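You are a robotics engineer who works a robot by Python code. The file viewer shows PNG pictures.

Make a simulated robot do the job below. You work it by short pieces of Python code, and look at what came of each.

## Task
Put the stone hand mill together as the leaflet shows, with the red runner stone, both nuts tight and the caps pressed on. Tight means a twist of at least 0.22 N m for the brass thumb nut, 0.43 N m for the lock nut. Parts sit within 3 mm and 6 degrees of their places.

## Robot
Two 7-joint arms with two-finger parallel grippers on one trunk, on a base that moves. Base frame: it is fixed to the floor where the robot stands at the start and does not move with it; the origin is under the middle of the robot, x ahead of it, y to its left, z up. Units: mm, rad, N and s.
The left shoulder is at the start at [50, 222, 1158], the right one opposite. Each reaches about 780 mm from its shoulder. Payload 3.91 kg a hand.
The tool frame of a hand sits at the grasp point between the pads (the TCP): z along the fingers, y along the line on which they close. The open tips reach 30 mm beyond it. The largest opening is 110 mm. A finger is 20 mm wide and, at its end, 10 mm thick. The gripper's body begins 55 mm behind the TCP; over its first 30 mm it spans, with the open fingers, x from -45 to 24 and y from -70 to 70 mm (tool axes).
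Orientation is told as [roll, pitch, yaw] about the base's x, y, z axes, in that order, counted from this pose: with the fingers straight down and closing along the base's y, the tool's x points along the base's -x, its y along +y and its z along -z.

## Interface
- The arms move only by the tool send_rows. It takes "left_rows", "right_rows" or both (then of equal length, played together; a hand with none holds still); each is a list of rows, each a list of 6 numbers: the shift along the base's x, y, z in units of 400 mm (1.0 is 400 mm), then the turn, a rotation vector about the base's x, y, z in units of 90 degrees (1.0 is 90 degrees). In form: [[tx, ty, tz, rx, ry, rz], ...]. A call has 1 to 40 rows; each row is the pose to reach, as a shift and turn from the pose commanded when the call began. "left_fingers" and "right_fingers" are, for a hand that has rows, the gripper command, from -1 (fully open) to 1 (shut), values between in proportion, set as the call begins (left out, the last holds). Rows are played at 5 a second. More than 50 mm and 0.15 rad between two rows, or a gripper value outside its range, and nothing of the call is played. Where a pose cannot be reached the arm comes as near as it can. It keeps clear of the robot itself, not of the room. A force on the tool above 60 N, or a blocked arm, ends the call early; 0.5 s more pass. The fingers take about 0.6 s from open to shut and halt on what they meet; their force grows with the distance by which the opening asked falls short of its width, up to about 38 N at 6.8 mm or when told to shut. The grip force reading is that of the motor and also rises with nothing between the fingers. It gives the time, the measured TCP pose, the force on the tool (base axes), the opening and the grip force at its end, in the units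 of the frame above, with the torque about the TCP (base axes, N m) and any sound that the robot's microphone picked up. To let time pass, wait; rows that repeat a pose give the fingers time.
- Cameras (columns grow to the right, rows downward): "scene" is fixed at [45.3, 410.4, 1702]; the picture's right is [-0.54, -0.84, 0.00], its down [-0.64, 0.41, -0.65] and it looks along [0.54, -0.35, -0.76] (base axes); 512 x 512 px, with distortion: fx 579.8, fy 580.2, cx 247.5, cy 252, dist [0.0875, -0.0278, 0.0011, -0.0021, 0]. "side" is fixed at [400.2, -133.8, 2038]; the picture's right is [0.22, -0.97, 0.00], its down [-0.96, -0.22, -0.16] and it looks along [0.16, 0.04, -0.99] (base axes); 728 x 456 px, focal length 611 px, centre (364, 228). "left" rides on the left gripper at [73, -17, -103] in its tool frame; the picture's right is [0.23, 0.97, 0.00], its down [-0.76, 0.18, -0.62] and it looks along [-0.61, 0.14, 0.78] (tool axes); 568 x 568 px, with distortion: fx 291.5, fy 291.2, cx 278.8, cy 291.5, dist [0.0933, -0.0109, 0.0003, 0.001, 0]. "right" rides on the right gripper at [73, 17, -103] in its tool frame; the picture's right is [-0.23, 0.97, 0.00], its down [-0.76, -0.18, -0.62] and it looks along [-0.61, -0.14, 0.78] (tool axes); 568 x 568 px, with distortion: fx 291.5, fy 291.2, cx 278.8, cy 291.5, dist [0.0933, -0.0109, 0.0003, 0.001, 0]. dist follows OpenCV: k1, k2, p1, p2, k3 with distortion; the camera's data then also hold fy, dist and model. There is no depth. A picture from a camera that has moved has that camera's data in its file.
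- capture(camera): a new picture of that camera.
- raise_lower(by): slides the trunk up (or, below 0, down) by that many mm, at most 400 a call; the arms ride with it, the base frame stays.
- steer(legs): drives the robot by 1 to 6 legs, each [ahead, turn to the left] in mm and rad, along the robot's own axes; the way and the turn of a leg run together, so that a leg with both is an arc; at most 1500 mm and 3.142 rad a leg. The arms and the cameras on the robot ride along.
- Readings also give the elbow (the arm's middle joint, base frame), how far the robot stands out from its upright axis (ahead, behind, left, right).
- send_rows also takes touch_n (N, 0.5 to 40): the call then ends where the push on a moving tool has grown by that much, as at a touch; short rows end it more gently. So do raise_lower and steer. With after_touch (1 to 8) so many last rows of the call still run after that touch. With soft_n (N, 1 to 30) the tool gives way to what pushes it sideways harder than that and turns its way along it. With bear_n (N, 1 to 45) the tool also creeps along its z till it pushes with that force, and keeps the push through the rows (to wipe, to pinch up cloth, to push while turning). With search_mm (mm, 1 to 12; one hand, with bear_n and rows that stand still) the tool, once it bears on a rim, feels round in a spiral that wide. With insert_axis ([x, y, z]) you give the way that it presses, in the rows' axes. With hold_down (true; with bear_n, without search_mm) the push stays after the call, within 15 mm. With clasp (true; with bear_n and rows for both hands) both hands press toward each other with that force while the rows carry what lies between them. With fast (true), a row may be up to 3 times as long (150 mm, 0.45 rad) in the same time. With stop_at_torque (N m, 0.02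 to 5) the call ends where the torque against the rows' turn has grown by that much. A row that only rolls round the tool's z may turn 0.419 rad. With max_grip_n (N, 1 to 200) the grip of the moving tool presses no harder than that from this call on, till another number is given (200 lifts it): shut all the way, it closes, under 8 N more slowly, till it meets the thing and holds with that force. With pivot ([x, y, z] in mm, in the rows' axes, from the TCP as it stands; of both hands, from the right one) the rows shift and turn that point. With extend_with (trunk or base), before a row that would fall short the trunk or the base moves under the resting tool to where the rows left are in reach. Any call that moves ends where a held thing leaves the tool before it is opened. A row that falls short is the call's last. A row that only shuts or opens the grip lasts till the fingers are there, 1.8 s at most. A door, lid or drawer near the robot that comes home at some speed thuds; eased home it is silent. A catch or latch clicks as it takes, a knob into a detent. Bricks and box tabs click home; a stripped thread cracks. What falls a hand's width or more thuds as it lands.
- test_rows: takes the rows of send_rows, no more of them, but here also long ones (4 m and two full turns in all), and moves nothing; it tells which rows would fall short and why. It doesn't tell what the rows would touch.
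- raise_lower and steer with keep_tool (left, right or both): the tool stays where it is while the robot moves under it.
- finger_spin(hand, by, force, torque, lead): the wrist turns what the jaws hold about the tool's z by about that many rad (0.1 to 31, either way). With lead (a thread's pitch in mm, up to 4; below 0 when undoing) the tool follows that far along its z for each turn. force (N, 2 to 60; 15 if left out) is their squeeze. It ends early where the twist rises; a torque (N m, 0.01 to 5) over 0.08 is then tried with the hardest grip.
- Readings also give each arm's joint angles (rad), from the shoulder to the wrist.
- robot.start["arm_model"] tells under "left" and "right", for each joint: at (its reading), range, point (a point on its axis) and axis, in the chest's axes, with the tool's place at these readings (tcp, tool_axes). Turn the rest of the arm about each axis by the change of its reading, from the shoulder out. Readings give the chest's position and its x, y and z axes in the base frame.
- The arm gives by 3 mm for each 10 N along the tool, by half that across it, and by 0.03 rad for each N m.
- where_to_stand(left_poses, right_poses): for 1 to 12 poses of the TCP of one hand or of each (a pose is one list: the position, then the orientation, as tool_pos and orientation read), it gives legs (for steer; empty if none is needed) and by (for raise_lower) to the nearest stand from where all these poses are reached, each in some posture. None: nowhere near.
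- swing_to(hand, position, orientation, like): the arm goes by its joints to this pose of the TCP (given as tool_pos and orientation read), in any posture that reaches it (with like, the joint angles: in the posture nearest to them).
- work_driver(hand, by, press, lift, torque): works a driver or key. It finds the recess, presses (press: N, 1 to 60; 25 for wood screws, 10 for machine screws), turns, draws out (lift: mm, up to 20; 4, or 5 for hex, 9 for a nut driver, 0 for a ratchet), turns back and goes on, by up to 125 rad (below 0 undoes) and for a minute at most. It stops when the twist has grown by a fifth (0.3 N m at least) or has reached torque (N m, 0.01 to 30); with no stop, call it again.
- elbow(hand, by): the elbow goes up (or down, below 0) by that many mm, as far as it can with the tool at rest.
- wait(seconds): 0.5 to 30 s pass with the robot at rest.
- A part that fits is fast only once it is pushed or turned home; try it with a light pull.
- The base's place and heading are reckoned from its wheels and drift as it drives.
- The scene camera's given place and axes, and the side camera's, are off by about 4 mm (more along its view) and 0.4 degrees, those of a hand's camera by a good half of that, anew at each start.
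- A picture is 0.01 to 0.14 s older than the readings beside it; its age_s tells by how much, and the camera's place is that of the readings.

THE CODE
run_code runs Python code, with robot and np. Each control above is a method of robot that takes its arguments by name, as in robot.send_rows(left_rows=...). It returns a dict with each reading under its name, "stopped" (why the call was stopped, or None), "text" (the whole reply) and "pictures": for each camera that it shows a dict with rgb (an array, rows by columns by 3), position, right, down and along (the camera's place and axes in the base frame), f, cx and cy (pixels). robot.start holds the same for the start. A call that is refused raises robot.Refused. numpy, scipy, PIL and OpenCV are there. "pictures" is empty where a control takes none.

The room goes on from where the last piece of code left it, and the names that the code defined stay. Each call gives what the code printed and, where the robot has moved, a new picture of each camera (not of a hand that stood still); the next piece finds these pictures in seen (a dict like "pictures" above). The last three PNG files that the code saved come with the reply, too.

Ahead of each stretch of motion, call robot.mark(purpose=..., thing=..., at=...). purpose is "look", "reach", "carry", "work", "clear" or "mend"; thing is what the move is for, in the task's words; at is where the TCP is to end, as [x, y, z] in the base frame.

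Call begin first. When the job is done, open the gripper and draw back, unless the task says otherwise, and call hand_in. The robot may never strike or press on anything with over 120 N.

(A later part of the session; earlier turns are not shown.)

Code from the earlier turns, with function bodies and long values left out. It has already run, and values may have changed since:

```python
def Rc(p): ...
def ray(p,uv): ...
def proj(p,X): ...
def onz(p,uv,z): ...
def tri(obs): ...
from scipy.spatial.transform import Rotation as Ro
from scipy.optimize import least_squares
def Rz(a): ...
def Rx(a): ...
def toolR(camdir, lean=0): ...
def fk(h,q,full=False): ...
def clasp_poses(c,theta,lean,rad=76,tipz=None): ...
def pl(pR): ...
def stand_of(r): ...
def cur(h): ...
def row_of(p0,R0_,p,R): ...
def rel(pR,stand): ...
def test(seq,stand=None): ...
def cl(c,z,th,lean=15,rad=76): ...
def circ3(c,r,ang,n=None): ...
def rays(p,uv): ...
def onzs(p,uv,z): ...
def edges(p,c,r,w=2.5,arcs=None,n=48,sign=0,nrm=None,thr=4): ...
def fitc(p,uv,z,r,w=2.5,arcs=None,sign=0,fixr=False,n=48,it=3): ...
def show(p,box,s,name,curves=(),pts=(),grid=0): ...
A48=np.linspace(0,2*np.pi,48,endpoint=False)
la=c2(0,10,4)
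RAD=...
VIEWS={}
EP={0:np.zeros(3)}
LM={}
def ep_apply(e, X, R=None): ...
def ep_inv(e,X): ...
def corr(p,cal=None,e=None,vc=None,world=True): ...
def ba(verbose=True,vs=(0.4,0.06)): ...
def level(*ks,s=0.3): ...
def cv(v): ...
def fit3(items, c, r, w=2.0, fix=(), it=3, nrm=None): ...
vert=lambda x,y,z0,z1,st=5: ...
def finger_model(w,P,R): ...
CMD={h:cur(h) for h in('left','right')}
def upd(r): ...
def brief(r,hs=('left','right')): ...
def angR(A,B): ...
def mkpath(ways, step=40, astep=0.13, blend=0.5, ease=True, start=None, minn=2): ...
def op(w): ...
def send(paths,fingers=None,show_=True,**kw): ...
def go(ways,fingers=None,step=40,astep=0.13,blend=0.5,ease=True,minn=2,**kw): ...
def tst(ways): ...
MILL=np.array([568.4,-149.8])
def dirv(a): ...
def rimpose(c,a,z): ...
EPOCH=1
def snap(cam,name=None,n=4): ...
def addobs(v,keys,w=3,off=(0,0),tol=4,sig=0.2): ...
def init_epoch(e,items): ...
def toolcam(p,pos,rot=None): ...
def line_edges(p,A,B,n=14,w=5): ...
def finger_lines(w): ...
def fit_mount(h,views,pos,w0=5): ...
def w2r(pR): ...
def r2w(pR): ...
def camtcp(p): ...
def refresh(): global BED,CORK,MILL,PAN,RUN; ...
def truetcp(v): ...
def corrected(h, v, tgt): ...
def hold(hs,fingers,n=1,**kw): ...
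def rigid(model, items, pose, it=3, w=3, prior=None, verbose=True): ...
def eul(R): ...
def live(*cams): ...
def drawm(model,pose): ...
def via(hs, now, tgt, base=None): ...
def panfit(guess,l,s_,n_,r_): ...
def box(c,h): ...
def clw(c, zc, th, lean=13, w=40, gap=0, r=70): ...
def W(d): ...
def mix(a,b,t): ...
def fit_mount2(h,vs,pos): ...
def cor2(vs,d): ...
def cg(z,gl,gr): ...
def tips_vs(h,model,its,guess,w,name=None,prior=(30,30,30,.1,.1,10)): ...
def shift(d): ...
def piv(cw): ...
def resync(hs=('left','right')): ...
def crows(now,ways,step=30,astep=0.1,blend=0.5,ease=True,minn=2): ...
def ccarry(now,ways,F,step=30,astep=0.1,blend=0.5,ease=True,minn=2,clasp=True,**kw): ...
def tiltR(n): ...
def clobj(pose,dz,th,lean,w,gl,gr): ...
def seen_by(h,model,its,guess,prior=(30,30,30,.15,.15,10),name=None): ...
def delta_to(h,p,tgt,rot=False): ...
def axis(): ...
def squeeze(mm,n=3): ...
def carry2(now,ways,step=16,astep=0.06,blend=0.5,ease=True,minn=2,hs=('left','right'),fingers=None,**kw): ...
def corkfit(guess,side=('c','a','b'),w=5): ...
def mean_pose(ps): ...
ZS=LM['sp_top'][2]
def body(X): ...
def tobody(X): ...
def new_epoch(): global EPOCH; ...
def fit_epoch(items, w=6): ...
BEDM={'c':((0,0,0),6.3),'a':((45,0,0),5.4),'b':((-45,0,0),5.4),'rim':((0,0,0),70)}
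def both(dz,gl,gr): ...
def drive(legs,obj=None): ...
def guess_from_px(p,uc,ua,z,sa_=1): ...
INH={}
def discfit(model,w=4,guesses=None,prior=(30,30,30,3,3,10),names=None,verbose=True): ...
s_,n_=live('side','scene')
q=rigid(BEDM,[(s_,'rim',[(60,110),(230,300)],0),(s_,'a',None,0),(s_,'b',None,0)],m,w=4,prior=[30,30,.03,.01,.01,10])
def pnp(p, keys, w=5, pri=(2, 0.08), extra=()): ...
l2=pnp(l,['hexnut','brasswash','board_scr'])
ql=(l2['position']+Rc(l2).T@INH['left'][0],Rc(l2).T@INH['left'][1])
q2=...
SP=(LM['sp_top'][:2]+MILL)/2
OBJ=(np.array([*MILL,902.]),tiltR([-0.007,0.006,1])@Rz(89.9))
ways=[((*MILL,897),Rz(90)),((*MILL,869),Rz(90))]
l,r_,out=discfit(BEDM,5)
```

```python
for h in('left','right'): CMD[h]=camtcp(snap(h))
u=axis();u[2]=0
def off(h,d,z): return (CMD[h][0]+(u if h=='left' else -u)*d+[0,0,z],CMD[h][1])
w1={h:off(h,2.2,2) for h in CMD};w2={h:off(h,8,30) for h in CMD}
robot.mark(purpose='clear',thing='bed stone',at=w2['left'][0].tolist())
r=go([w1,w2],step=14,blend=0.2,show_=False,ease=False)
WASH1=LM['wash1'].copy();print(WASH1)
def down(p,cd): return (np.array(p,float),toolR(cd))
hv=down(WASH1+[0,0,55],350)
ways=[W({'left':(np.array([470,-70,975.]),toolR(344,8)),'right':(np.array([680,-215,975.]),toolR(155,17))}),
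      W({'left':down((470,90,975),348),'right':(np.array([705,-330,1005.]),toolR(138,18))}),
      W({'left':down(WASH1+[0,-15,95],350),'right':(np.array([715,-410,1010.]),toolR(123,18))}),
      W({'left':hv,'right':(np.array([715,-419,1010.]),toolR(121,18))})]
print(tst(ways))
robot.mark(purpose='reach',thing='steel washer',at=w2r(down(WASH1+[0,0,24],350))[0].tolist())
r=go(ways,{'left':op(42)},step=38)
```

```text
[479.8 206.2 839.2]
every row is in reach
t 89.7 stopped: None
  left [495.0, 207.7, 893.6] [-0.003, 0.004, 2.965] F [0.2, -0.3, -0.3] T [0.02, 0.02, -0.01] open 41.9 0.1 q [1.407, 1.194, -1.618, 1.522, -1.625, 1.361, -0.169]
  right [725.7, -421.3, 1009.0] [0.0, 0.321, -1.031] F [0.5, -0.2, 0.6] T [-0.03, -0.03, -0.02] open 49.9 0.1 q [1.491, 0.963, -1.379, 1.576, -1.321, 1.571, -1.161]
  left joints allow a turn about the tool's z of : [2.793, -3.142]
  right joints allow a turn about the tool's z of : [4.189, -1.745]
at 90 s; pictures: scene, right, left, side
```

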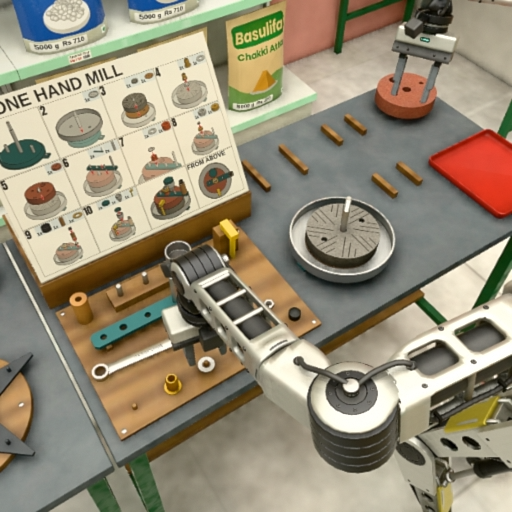

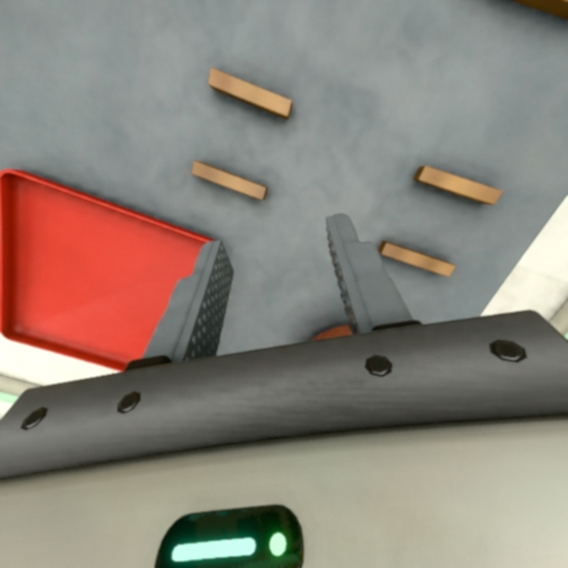

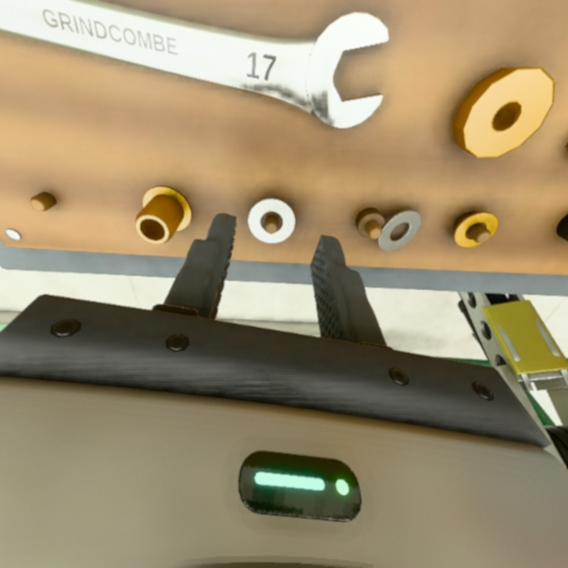

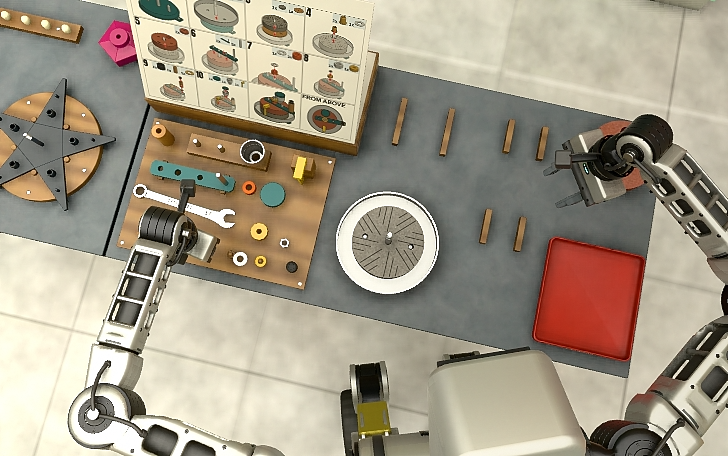

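```python
snap('left','left12',6);snap('side','side2',6);snap('scene','scene3',6)
addobs('left12',['wash1','brasswash','thumb','board_scr3'],w=5,tol=8);addobs('left11',['hexnut','brasswash','board_scr'],w=3);addobs('left10',['board_scr2','lid'],w=3)
ba(vs=(0.8,0.08));refresh()
l=cv('left12');s_,n_=cv('side2'),cv('scene3')
print('wash1',LM['wash1'],fitc(l,LM['wash1'],None,14)['r'],fitc(l,LM['wash1'],None,6.5,arcs=[(-70,70)],w=2)['r'])
x,m_,n=fit3([(s_,None,0),(n_,[(-120,60)],0)],(*MILL,873),70,fix='r');print('bed',x,m_);BEDC=x[:3]
x,m_,n=fit3([(s_,None,-1),(n_,[(-130,40)],-1)],(*MILL,861.5),100,fix='r');print('pan',x,m_);PANC=x[:3]
l1=cv('left1');l0=cv('left0');l5=cv('left5')
bt,m_,n=fit3([(l,None,0),(l0,None,0),(cv('side0'),None,0)],tri([(l,(152,230)),(l0,la(1027,443))])[0],6.5,w=2);print('bush bore',bt,m_)
print('bush top outer',fit3([(l,[(100,260)],0),(l0,[(-70,70)],0)],bt[:3],9,fix='xyz'))
print('flange',fit3([(l,[(-100,100)],0),(l0,[(100,260)],0),(n_,[(80,200)],0)],(*bt[:2],831),13,fix='xy'))
W2M={'o':((0,0,0),14),'i':((0,0,0),6.5)}
c=tri([(l,(400,230)),(l1,(392,57.5)),(s_,(239.6,258.4))])[0]
w2=rigid(W2M,[(p,k,None,0) for p in(l,l1,l5,s_,n_) for k in('o','i')],(c,Rx(18)),w=3,prior=[30,30,30,30,30,.01]);print('wash2',w2[0],w2[1][:,2].round(3).tolist())
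show(l,(120,170,440,270),4.5,'a.png',drawm(W2M,w2)+drawm(W2M,(LM['wash1'],np.eye(3))))
show(l,(120,170,440,270),4.5,'b.png')
```

```text
left12 ['wash1', 'brasswash', 'thumb', 'board_scr3']
left11 ['hexnut', 'brasswash', 'board_scr']
left10 ['board_scr2', 'lid']
side0 35 rms 0.08 max 0.33 sp_top []
scene0 28 rms 0.08 max 0.19 bed_near []
right0 12 rms 0.07 max 0.15 pinL [-0.04, 0.33, 0.6, -0.01, -0.06, -0.01]
left0 13 rms 0.06 max 0.18 board_scr4 [0.42, -0.52, -0.34, 0.04, 0.03, 0.03]
left1 18 rms 0.07 max 0.21 lid [-0.25, -0.46, 0.08, 0.0, -0.04, -0.05]
right1 15 rms 0.07 max 0.20 pinL [-1.04, -0.32, 0.05, 0.08, -0.01, -0.07]
scene1 6 rms 0.06 max 0.13 board_scr4 []
left2 5 rms 0.04 max 0.08 pan_c [-0.36, 0.23, 0.34, -0.01, -0.01, -0.0]
left3 3 rms 0.03 max 0.05 pan_near [-0.58, 0.08, 0.47, -0.01, -0.02, 0.01]
left5 10 rms 0.03 max 0.06 hexnut [-0.53, 0.56, 0.26, -0.05, -0.01, -0.02]
left6 5 rms 0.05 max 0.12 lid [0.08, 0.26, -0.7, -0.0, -0.02, 0.04]
left7 3 rms 0.02 max 0.04 pinR [0.69, -0.42, 0.23, 0.01, 0.02, -0.02]
right7 2 rms 0.01 max 0.02 cork_near [-0.29, 0.16, -0.13, -0.0, -0.01, -0.01]
right8 2 rms 0.13 max 0.18 pinL [0.56, -0.17, -0.13, -0.1, 0.02, 0.07]
right9 5 rms 0.05 max 0.12 bed_near [1.0, -0.21, -0.04, 0.02, 0.05, 0.04]
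left9 3 rms 0.05 max 0.06 board_scr [1.02, 0.27, -0.1, 0.01, 0.03, 0.01]
left12 4 rms 0.02 max 0.04 board_scr3 [0.28, 0.54, -0.49, -0.01, 0.02, -0.03]
left11 3 rms 0.04 max 0.07 brasswash [-0.42, -0.01, -0.64, 0.0, -0.05, 0.0]
left10 2 rms 0.06 max 0.09 lid [0.19, -0.18, 0.69, -0.01, 0.02, 0.03]
side [1.71, -2.55, 0.63, -0.23, 0.25, -0.02]
scene [0.74, 1.35, 7.37, -0.45, 0.4, 0.22]
left [3.39, 2.15, -2.82, -0.11, -0.24, 0.14]
right [1.23, -1.33, 4.77, -0.05, 0.01, 0.23]
epoch 1 [-12.92, -3.94, 0.24]
epoch 2 [-10.75, -7.05, -0.09]
epoch 3 [0.0, -0.0, 0.0]
epoch 4 [-12.86, -0.33, 0.43]
wash1 [479.9 206.2 839.2] 13.973055181865515 6.568796075232527
bed [ 567.5 -148.8  874.6   70. ] 0.22
pan [ 568.6 -147.9  864.1  100. ] 0.14
bush bore [479.7 269.2 857.1   6.1] 0.2
bush top outer (array([479.7, 269.2, 857.1,   8.2]), 0.08, 17)
flange (array([479.7, 269.2, 831. ,  13.7]), 0.09, 86)
left:o 32 0.10 | left:i 32 0.10 | left:o 32 0.06 | left:i 32 0.04 | left:o 32 0.08 | left:i 32 0.06 | side:o 32 0.08 | side:i 32 0.13 | scene:o 18 1.01 | scene:i 12 0.88
wash2 [475.3 127.6 835.1] [-0.088, -0.329, 0.94]
at 90 s; pictures: a.png, b.png
```

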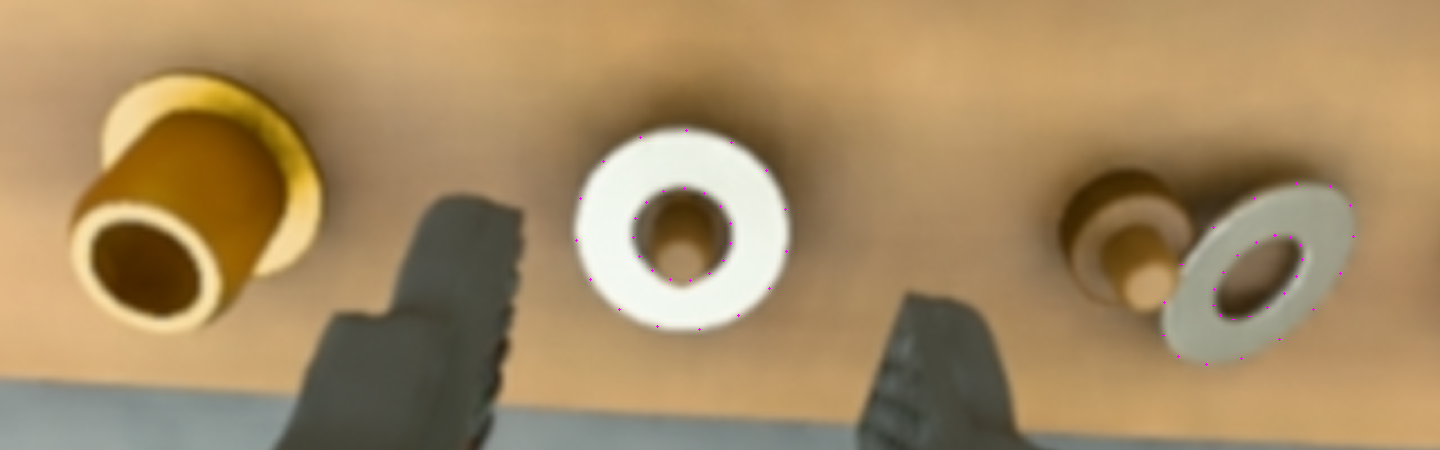

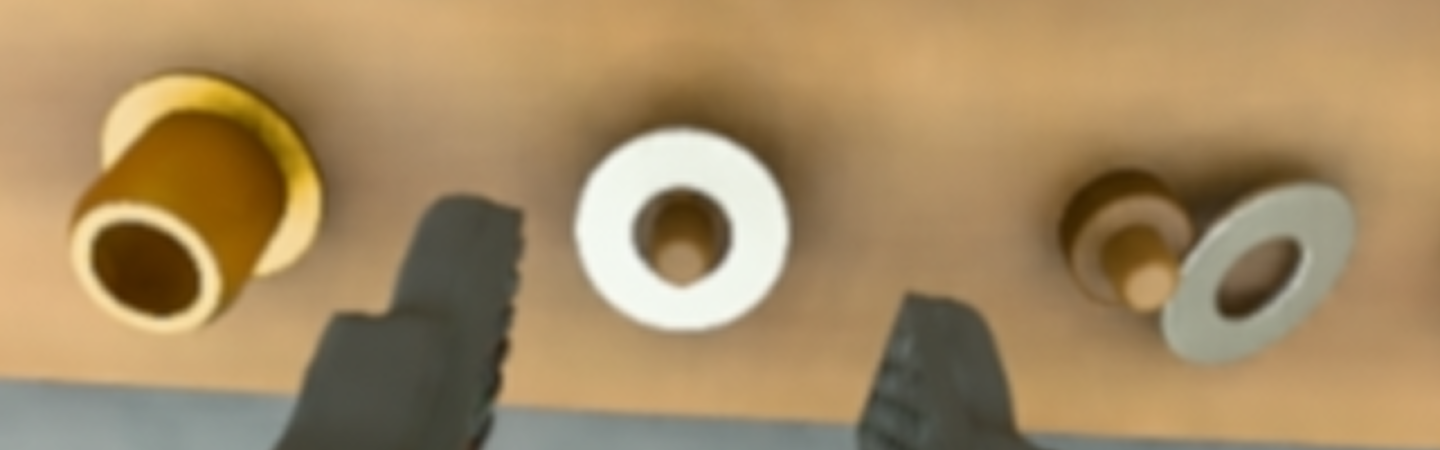

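```python
def grasp_at(h,v,tgt,w,F=12,slow=10,lift=35,touch=None):
    tg=corrected(h,v,tgt) if isinstance(v,str) else delta_to(h,v,tgt)
    pre=(tg[0]-tg[1][:,2]*slow,tg[1])
    r=go([{h:pre},{h:tg}],step=12,blend=0.2,show_=False,**({'touch_n':touch} if touch else {}))
    if r['stopped']: brief(r,[h]);return r
    return hold([h],{h:1.0},max_grip_n=F)
r=grasp_at('left','left12',down(LM['wash1']+[0,0,24.5],350),42)
robot.mark(purpose='carry',thing='steel washer',at=w2r(down((*MILL,912),350))[0].tolist())
r=go([shift({'left':(0,0,30)})],step=20)
```

```text
t 92.5 stopped: None
  left [494.5, 211.0, 862.2] [-0.004, 0.005, 2.962] F [0.0, 0.2, 0.5] T [-0.01, 0.0, 0.0] open 27.1 10.3 q [1.342, 1.171, -1.632, 1.473, -1.637, 1.285, -0.188]
  left_mean force : [-0.02, -0.04, 0.09]
  right_mean force : [-0.24, 0.11, -0.2]
  left joints allow a turn about the tool's z of : [2.793, -3.142]
t 93.8 stopped: None
  left [493.8, 208.7, 893.6] [-0.004, 0.005, 2.962] F [0.3, 0.3, -0.3] T [-0.01, 0.02, -0.01] open 26.7 9.9 q [1.395, 1.197, -1.602, 1.517, -1.628, 1.365, -0.176]
  left joints allow a turn about the tool's z of : [2.793, -3.142]
at 94 s; pictures: scene, left, side
```

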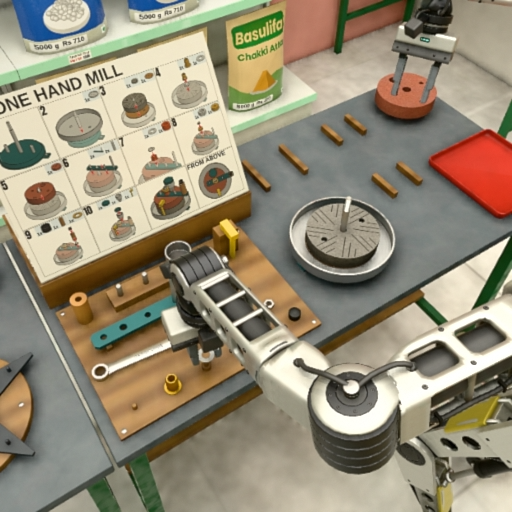

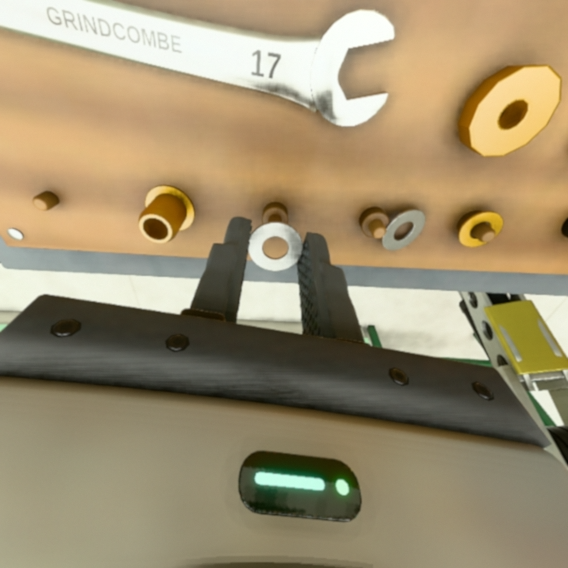

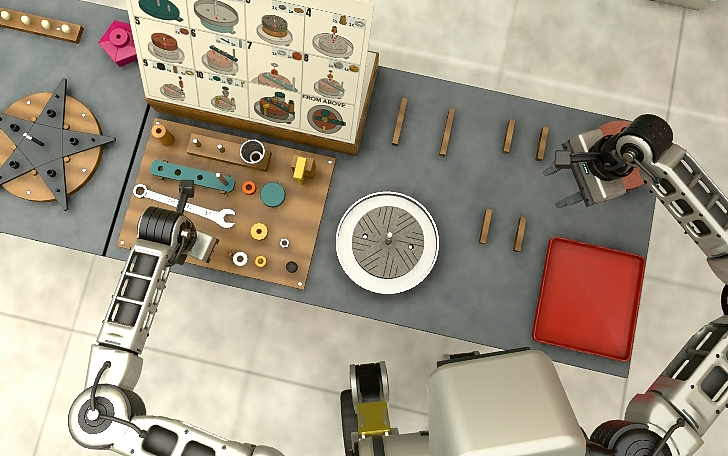

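```python
def inhand(h,model,its,gtool,w=4,prior=(30,30,30,5,5,.01),p=None,verbose=True,Rg=None):
    p=p or corr(snap(h));P_,R_=truetcp(p)
    q=rigid(model,[(p,k,a,sg) for k,a,sg in its],(P_+R_@np.array(gtool,float),np.eye(3) if Rg is None else Rg),w=w,it=4,prior=list(prior),verbose=verbose)
    t_=R_.T@(q[0]-P_);print('in hand',t_.round(2).tolist(),'tilt toward x,y',np.degrees(q[1][:2,2]).round(1).tolist())
    return p,q,t_
p,q,t_=inhand('left',W2M,[('o',[(-70,50),(110,230)],0),('i',None,0)],(0,0,24.5))
def to_over(h,q,tgt,Rt=None,via_pts=(),step=38,**kw):
    Rt=q[1] if Rt is None else Rt
    pts_=[np.array(x,float) for x in via_pts]+[np.array(tgt,float)];n=len(pts_)
    ways=[via([h],q,(x,mix((x,q[1]),(x,Rt),(i+1)/n)[1])) for i,x in enumerate(pts_)]
    return go(ways,step=step,**kw)
ZS=LM['sp_top'][2];SP=(LM['sp_top'][:2]+MILL)/2
r=to_over('left',(q[0],np.eye(3)),(*SP,ZS+36),via_pts=[(490,150,930),(545,-60,995)])
p,q,t_=inhand('left',W2M,[('o',[(-70,50),(110,230)],0),('i',None,0)],t_)
f=fitc(p,LM['sp_top'],None,4.6,w=6);print('spindle',f['c'],f['r'],f['rms'],'washer',q[0])
show(p,(170,120,400,300),5,'a.png',drawm(W2M,q)+[circ3(f['c'],f['r'],A48),circ3(BEDC,70,np.linspace(0,6.28,200))])
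```

```text
left:o 19 0.08 | left:i 32 0.06
in hand [-1.12, 0.49, 25.71] tilt toward x,y [-0.5, -1.3]
t 96.7 stopped: None
  left [582.8, -145.5, 1018.8] [-0.005, 0.003, 2.964] F [0.1, -0.3, -0.5] T [-0.02, 0.01, 0.0] open 26.7 9.4 q [1.616, 0.428, -1.496, 1.74, -1.522, 1.656, 0.812]
  left joints allow a turn about the tool's z of : [3.665, -2.094]
left:o 18 0.29 | left:i 32 0.14
in hand [-1.26, 0.52, 26.0] tilt toward x,y [-0.6, -1.5]
spindle [ 570.1 -149.1  957.9] 3.019571865931282 0.37119313301284274 washer [ 570.4 -148.7  992.8]
at 97 s; pictures: scene, left, side, a.png
```

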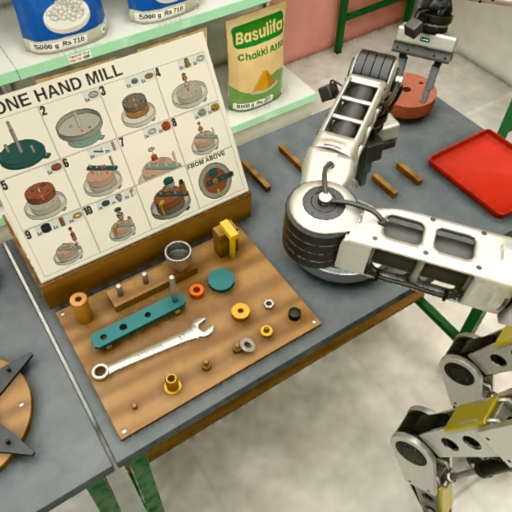

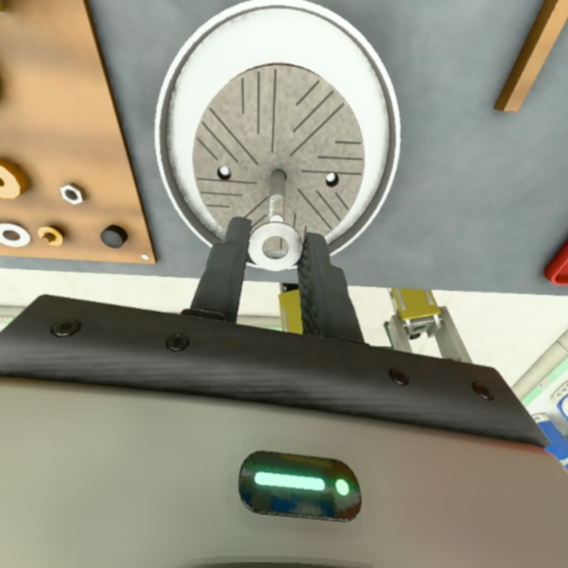

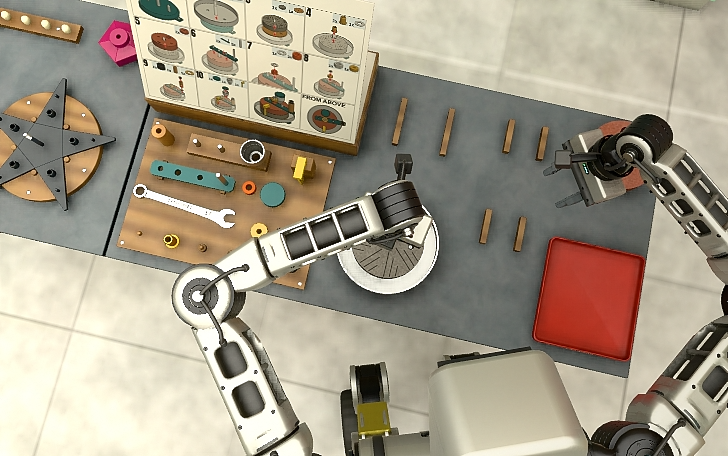

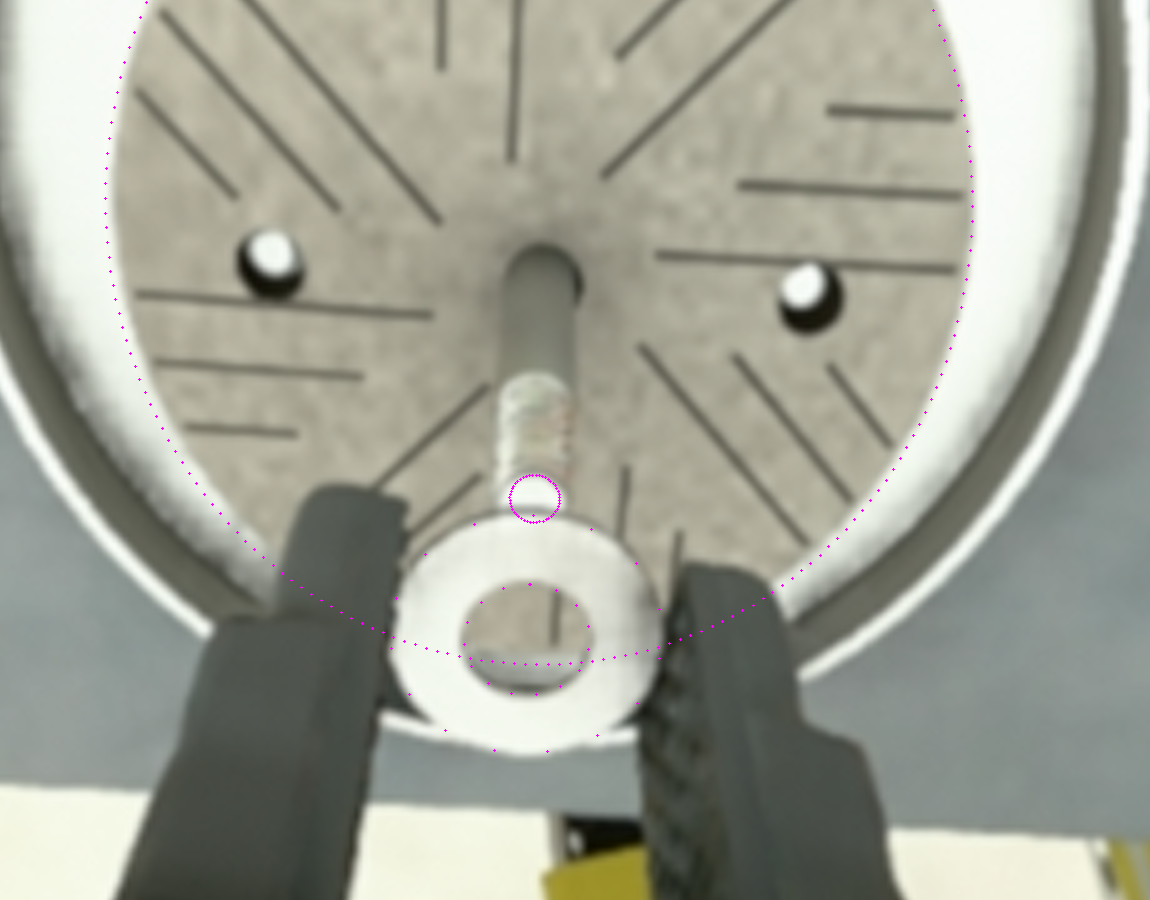

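```python
p2=pnp(p,['pinL','pinR','board_scr','hexnut','brasswash'],w=3)
print('bed by hand camera',fit3([(p2,[(-110,110)],0)],(*MILL,873),70,w=4,fix='r'),'pan',fit3([(p2,[(-100,100)],-1)],(*MILL,862),100,w=4,fix='r'))
p2,q,t_=inhand('left',W2M,[('o',[(-70,50),(110,230)],0),('i',None,0)],t_,p=p2);print(q[0],SP,MILL)
base=dict(CMD);now=(q[0],np.eye(3))
r=go([via(['left'],now,((*SP,ZS+8),np.eye(3)),base)],step=20,show_=False)
r=go([via(['left'],now,((*SP,ZS-8),np.eye(3)),base),via(['left'],now,((*MILL,886),np.eye(3)),base)],step=10,touch_n=2)
```

```text
pnp ['pinL', 'pinR', 'board_scr', 'hexnut', 'brasswash'] [0.12, -0.42, -0.08, 0.23, 0.05, 0.08] res 0.27
bed by hand camera (array([ 568.3, -148.9,  871.6,   70. ]), 0.09, 50) pan (array([ 568.9, -147.7,  862.3,  100. ]), 0.05, 47)
left:o 18 0.29 | left:i 32 0.15
in hand [-1.32, 0.54, 26.11] tilt toward x,y [-0.5, -1.5]
[ 570.3 -148.7  992.7] [ 568.7 -148.2] [ 568.6 -148.4]
t 99.9 stopped: stopped in row 6 (left hand): the force on the tool changed by as much as was asked; the commanded pose now lies on the row's line, as far along as the tool got
  left [578.5, -144.7, 953.3] [-0.003, 0.005, 2.964] F [0.6, -0.3, -1.0] T [0.02, 0.03, 0.0] open 26.7 11.1 q [1.511, 0.443, -1.588, 1.761, -1.637, 1.536, 0.815]
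  left joints allow a turn about the tool's z of : [3.665, -2.094]
  stopped in row 6 (left hand) : the force on the tool changed by as much as was asked; the commanded pose now lies on the row's line, as far along as the tool got
at 100 s; pictures: scene, left, side
```

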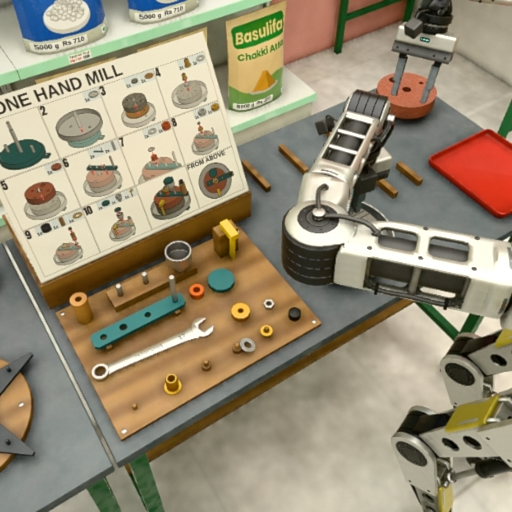

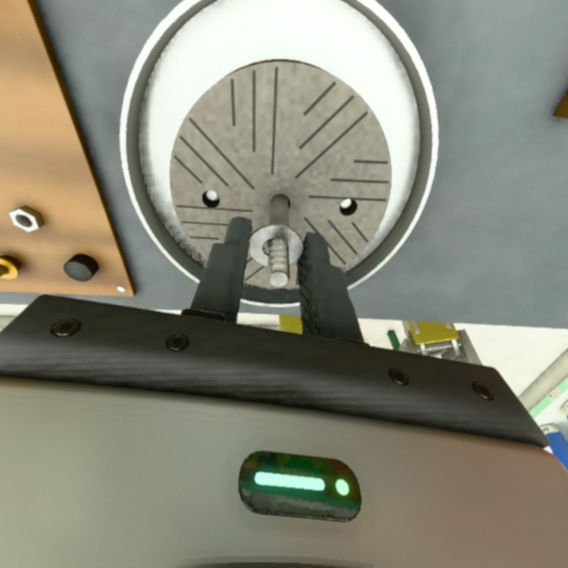

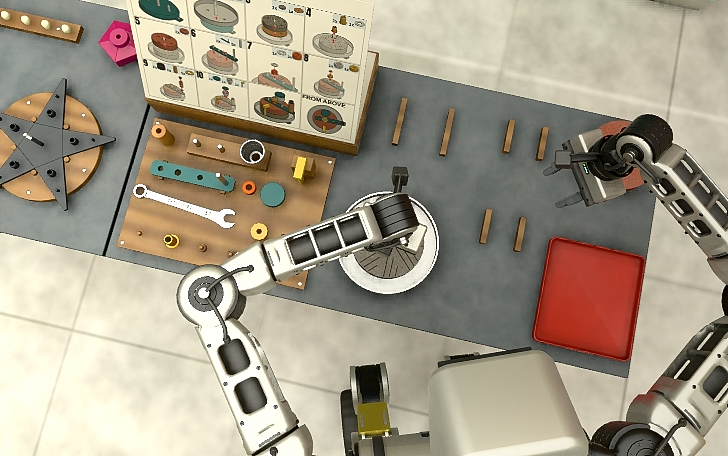

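```python
p=corr(snap('left',n=6));p2=pnp(p,['pinL','pinR','board_scr','hexnut'],w=3)
p2,q,t_=inhand('left',W2M,[('o',[(-70,60),(115,150),(200,230)],0),('i',[(-80,60)],0)],t_,p=p2,w=2.5);print(q[0])
f=fitc(p2,LM['sp_top'],None,4.6,w=4);print('spindle top',f['c'],f['r'],f['rms'])
show(p2,(225,180,330,300),9,'a.png',drawm(W2M,q)+[circ3((*SP,z),r_,A48) for z,r_ in((ZS,4.6),(925,5.5),(873,5.5))])
```

```text
pnp ['pinL', 'pinR', 'board_scr', 'hexnut'] [0.2, -1.9, -0.31, 0.28, 0.04, 0.14] res 0.24
left:o 16 0.32 | left:i 11 0.42
in hand [-1.14, 0.93, 25.26] tilt toward x,y [-8.4, 4.6]
[ 567.1 -147.2  928.3]
spindle top [ 569.2 -148.7  957.9] 3.9194844809214993 0.15385241987843778
at 100 s; pictures: a.png
```

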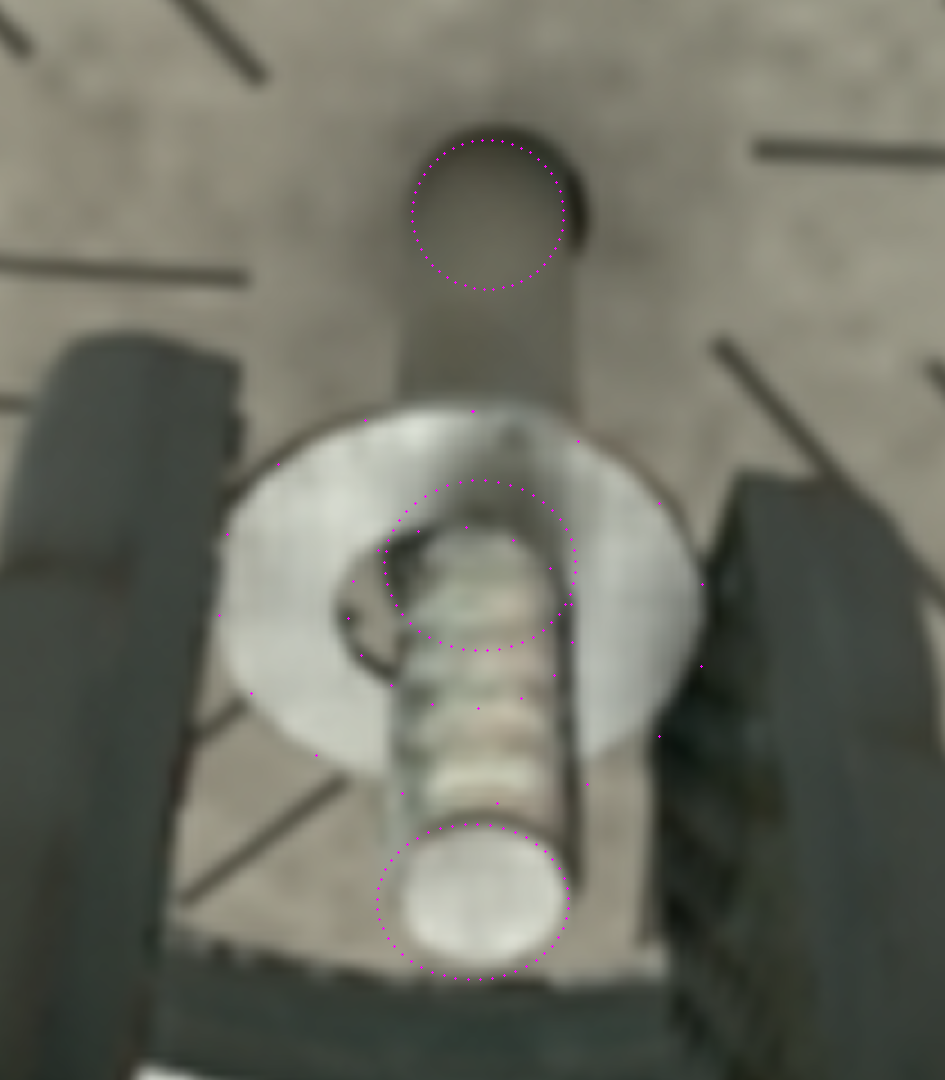

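```python
d=np.array([1.7,-1.3,0])
r=go([shift({'left':d+[0,0,1.5]}),shift({'left':d+[0,0,-4]}),shift({'left':d+[0.3,0,-42]})],step=6,touch_n=2.5,blend=0.1)
```

```text
t 101.0 stopped: stopped in row 3 (left hand): the force on the tool changed by as much as was asked; the commanded pose now lies on the row's line, as far along as the tool got
  left [582.1, -147.1, 953.7] [-0.003, 0.006, 2.963] F [-0.1, 0.9, 0.1] T [-0.02, -0.01, 0.01] open 26.7 10.4 q [1.511, 0.436, -1.588, 1.754, -1.639, 1.538, 0.815]
  left joints allow a turn about the tool's z of : [3.665, -2.094]
  stopped in row 3 (left hand) : the force on the tool changed by as much as was asked; the commanded pose now lies on the row's line, as far along as the tool got
at 101 s; pictures: scene, side
```

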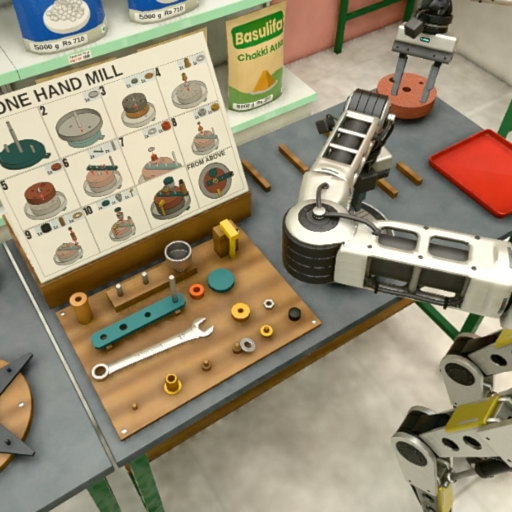

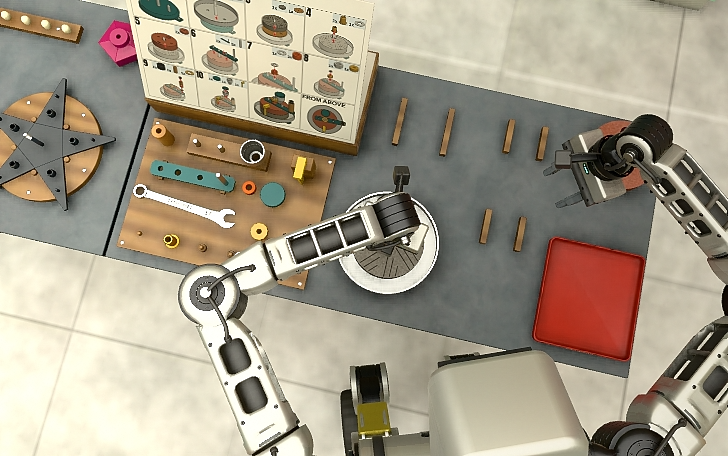

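```python
p=corr(snap('left',n=6));p2=pnp(p,['pinL','pinR','board_scr','hexnut'],w=3)
p2,q,t_=inhand('left',W2M,[('o',[(-70,60),(115,150),(200,230)],0),('i',[(-80,60)],0)],t_,p=p2,w=2.5,prior=(30,30,30,20,20,.01));print(q[0])
f=fitc(p2,LM['sp_top'],None,4,w=4);print('spindle top',f['c'],f['r'],f['rms'])
show(p2,(225,180,330,300),9,'a.png',drawm(W2M,q)+[circ3((*f['c'][:2],z),r_,A48) for z,r_ in((ZS,4),(925,6),(872,6))])
show(p2,(225,180,330,300),9,'b.png')
# spindle profile from the early close view
p8=cv('left7');show(corr(VIEWS['left7']),(470,330,568,470),7,'c.png',[circ3((*SP,z),r_,A48) for z,r_ in((ZS,5),(925,6),(900,6),(842,6))])
```

```text
pnp ['pinL', 'pinR', 'board_scr', 'hexnut'] [0.88, -1.4, -0.64, 0.41, 0.02, 0.08] res 0.22499999999999998
left:o 14 0.10 | left:i 11 0.45
in hand [-1.53, 1.11, 25.83] tilt toward x,y [-6.8, 5.7]
[ 568.1 -149.3  927.6]
spindle top [ 569.1 -148.8  957.9] 4.04084134749401 0.22398086968389952
at 101 s; pictures: a.png, b.png, c.png
```

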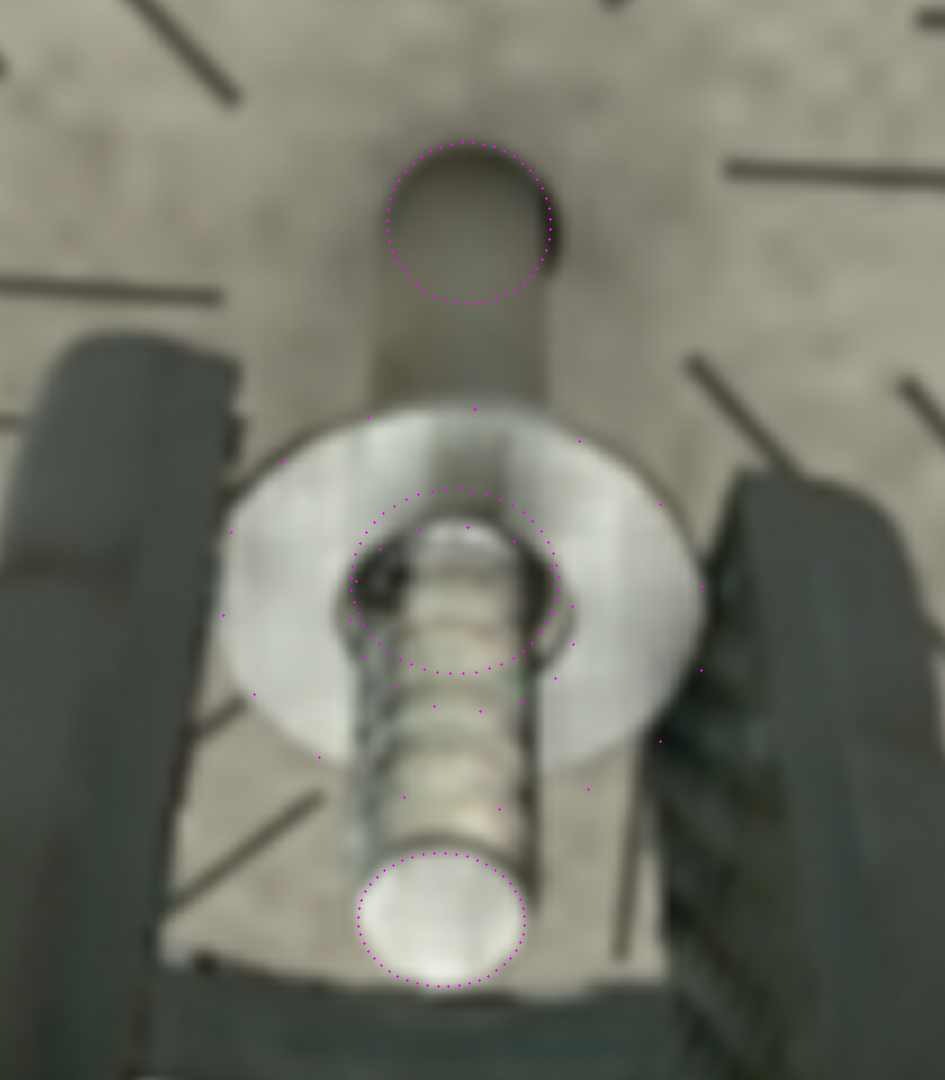

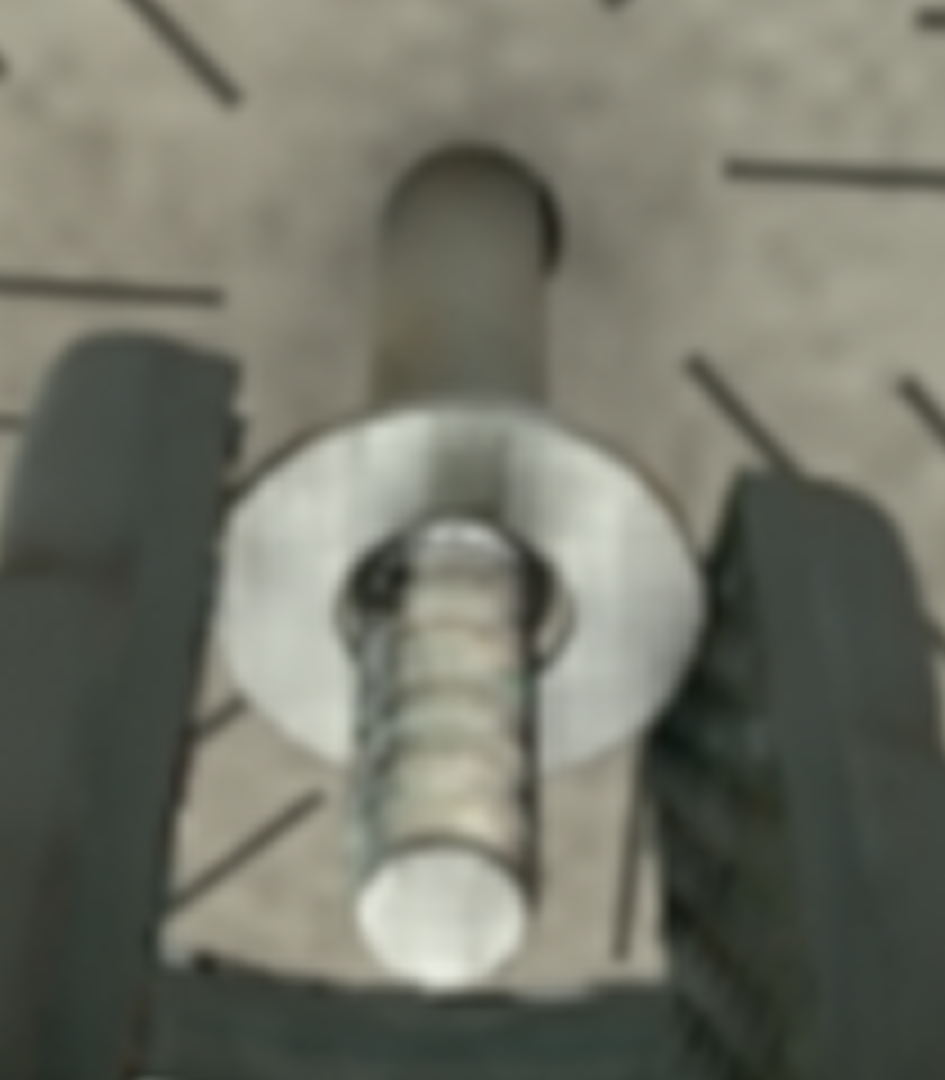

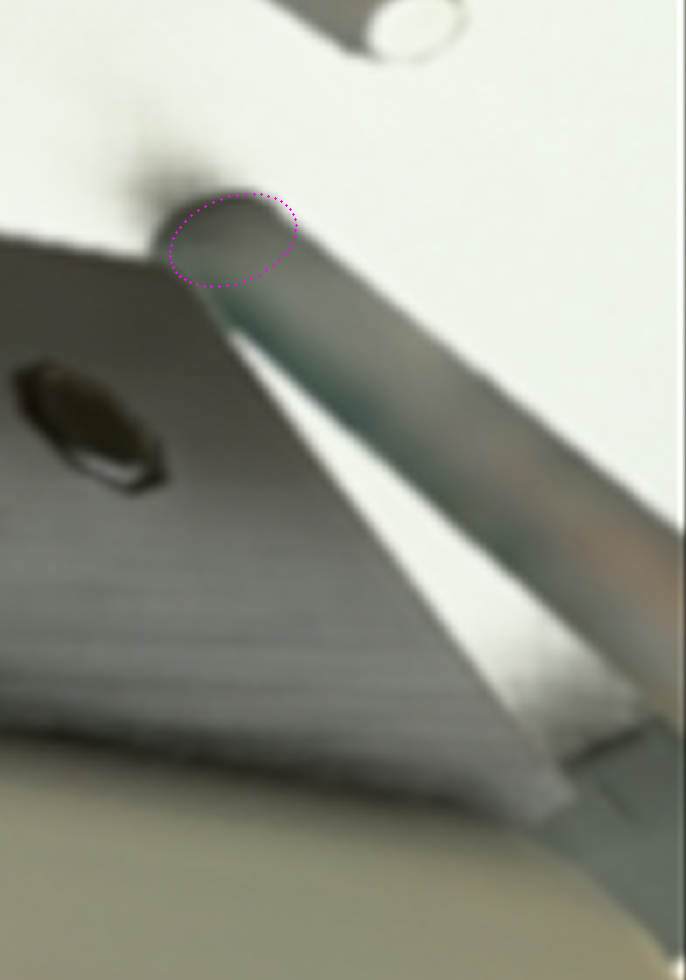

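```python
def wiggle(h,offs,F,**kw):
    Q=Rz(-EP[EPOCH][2]);path=[(CMD[h][0]+Q@np.array([o[0],o[1],0.]),CMD[h][1]) for o in offs]
    return send({h:path},bear_n=F,**kw)
r=wiggle('left',[(0.5,0.1),(1.0,0.3),(1.5,0.6),(1.8,0.2),(1.4,-0.2),(1.1,0.3)]+[(1.1,0.3)]*8,2)
```

```text
t 104.0 stopped: None
  left [580.2, -145.6, 947.9] [0.0, 0.001, 2.96] F [-3.6, -0.9, 1.1] T [-0.02, 0.11, -0.02] open 26.7 10.9 q [1.503, 0.433, -1.593, 1.747, -1.644, 1.532, 0.81]
  left_mean force : [-2.99, -0.16, 0.92]
  right_mean force : [0.28, -0.08, 0.15]
  left joints allow a turn about the tool's z of : [3.665, -2.094]
at 104 s; pictures: scene, left, side
```

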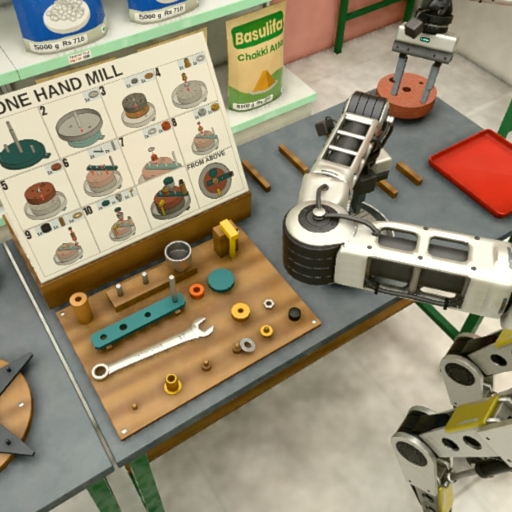

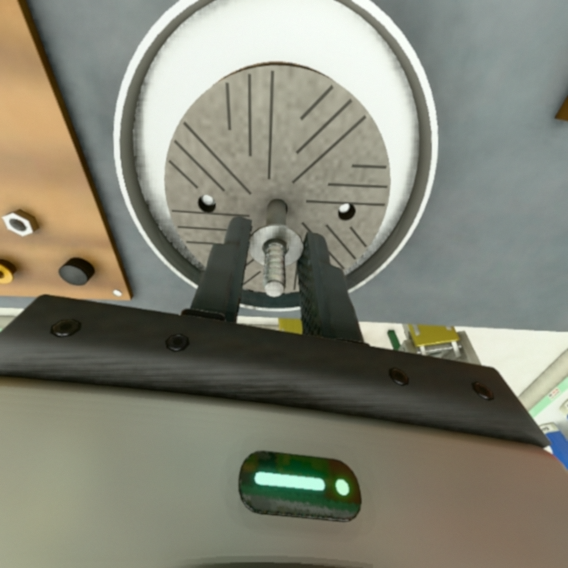

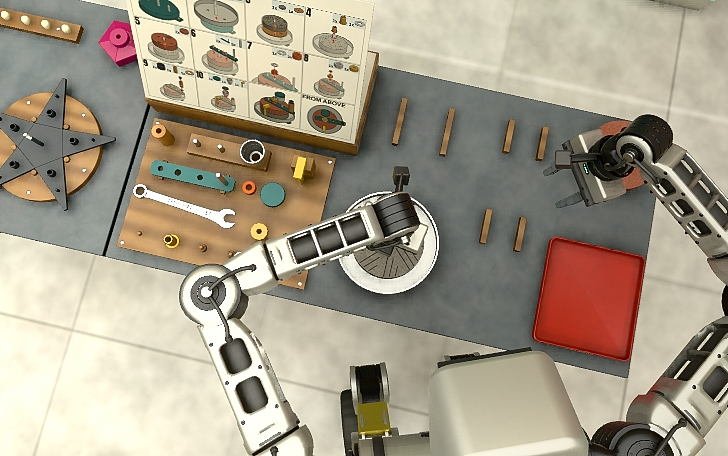

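```python
r=go([shift({'left':(-1.1,0,-2)}),shift({'left':(-1.0,0,-40)})],step=7,touch_n=3.5,blend=0.1)
```

```text
t 106.3 stopped: None
  left [580.6, -146.1, 908.9] [-0.004, 0.005, 2.965] F [0.3, -0.3, -0.1] T [0.0, 0.0, 0.0] open 26.7 10.7 q [1.435, 0.431, -1.641, 1.733, -1.721, 1.466, 0.812]
  left joints allow a turn about the tool's z of : [3.665, -2.443]
at 106 s; pictures: scene, left, side
```

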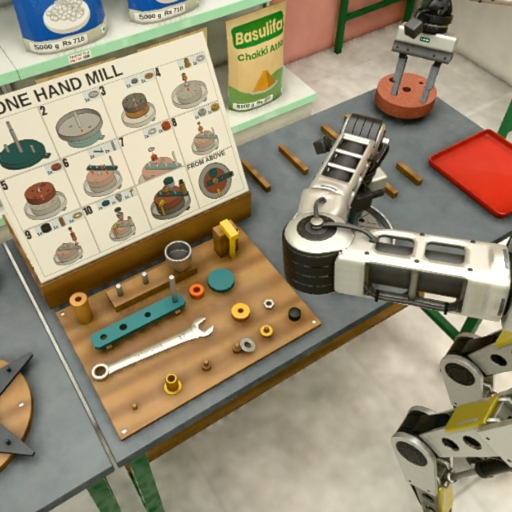

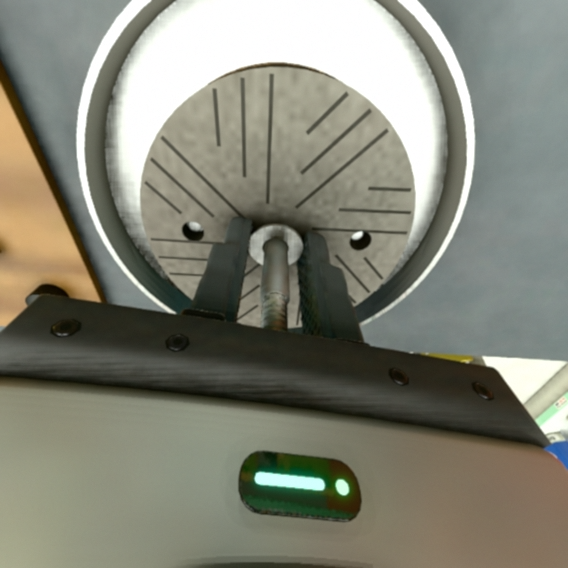

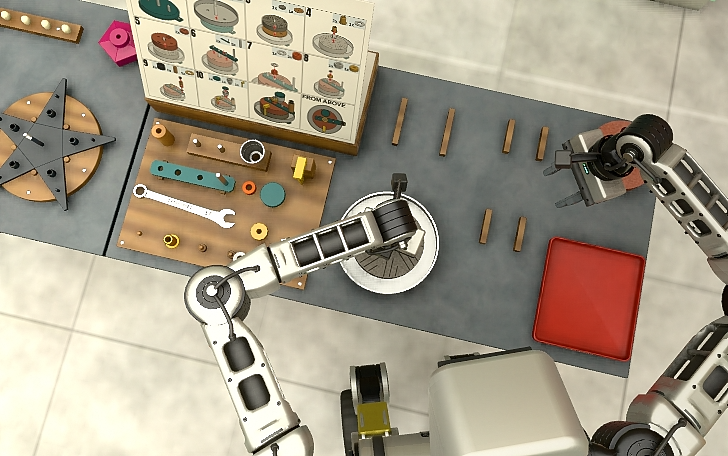

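```python
REF=(CMD['left'][0].copy(),CMD['left'][1].copy(),t_.copy())
BUSH=bt[:3].copy()
robot.mark(purpose='clear',thing='steel washer',at=(CMD['left'][0]+[0,0,95]).tolist())
r=hold(['left'],{'left':op(38)},show_=False)
r=go([shift({'left':(0,0,96)})],step=35,show_=False,ease=False)
pw=corr(snap('left'))
robot.mark(purpose='reach',thing='brass bush',at=w2r(down(BUSH+[0,0,15],350))[0].tolist())
r=go([W({'left':down((545,-50,1005),350)}),W({'left':down((485,230,945),350)}),W({'left':down(BUSH+[0,0,45],350)})],{'left':op(34)},step=40)
show(pw,(200,110,360,270),5,'a.png',[circ3((*MILL,874),14,A48)])
```

```text
t 110.9 stopped: None
  left [498.4, 269.1, 903.5] [0.0, 0.006, 2.961] F [0.5, -0.3, 0.0] T [0.0, -0.01, 0.03] open 33.7 0.1 q [1.361, 1.141, -1.532, 1.237, -1.602, 1.393, -0.407]
  left joints allow a turn about the tool's z of : [2.443, -3.316]
at 111 s; pictures: scene, left, side, a.png
```

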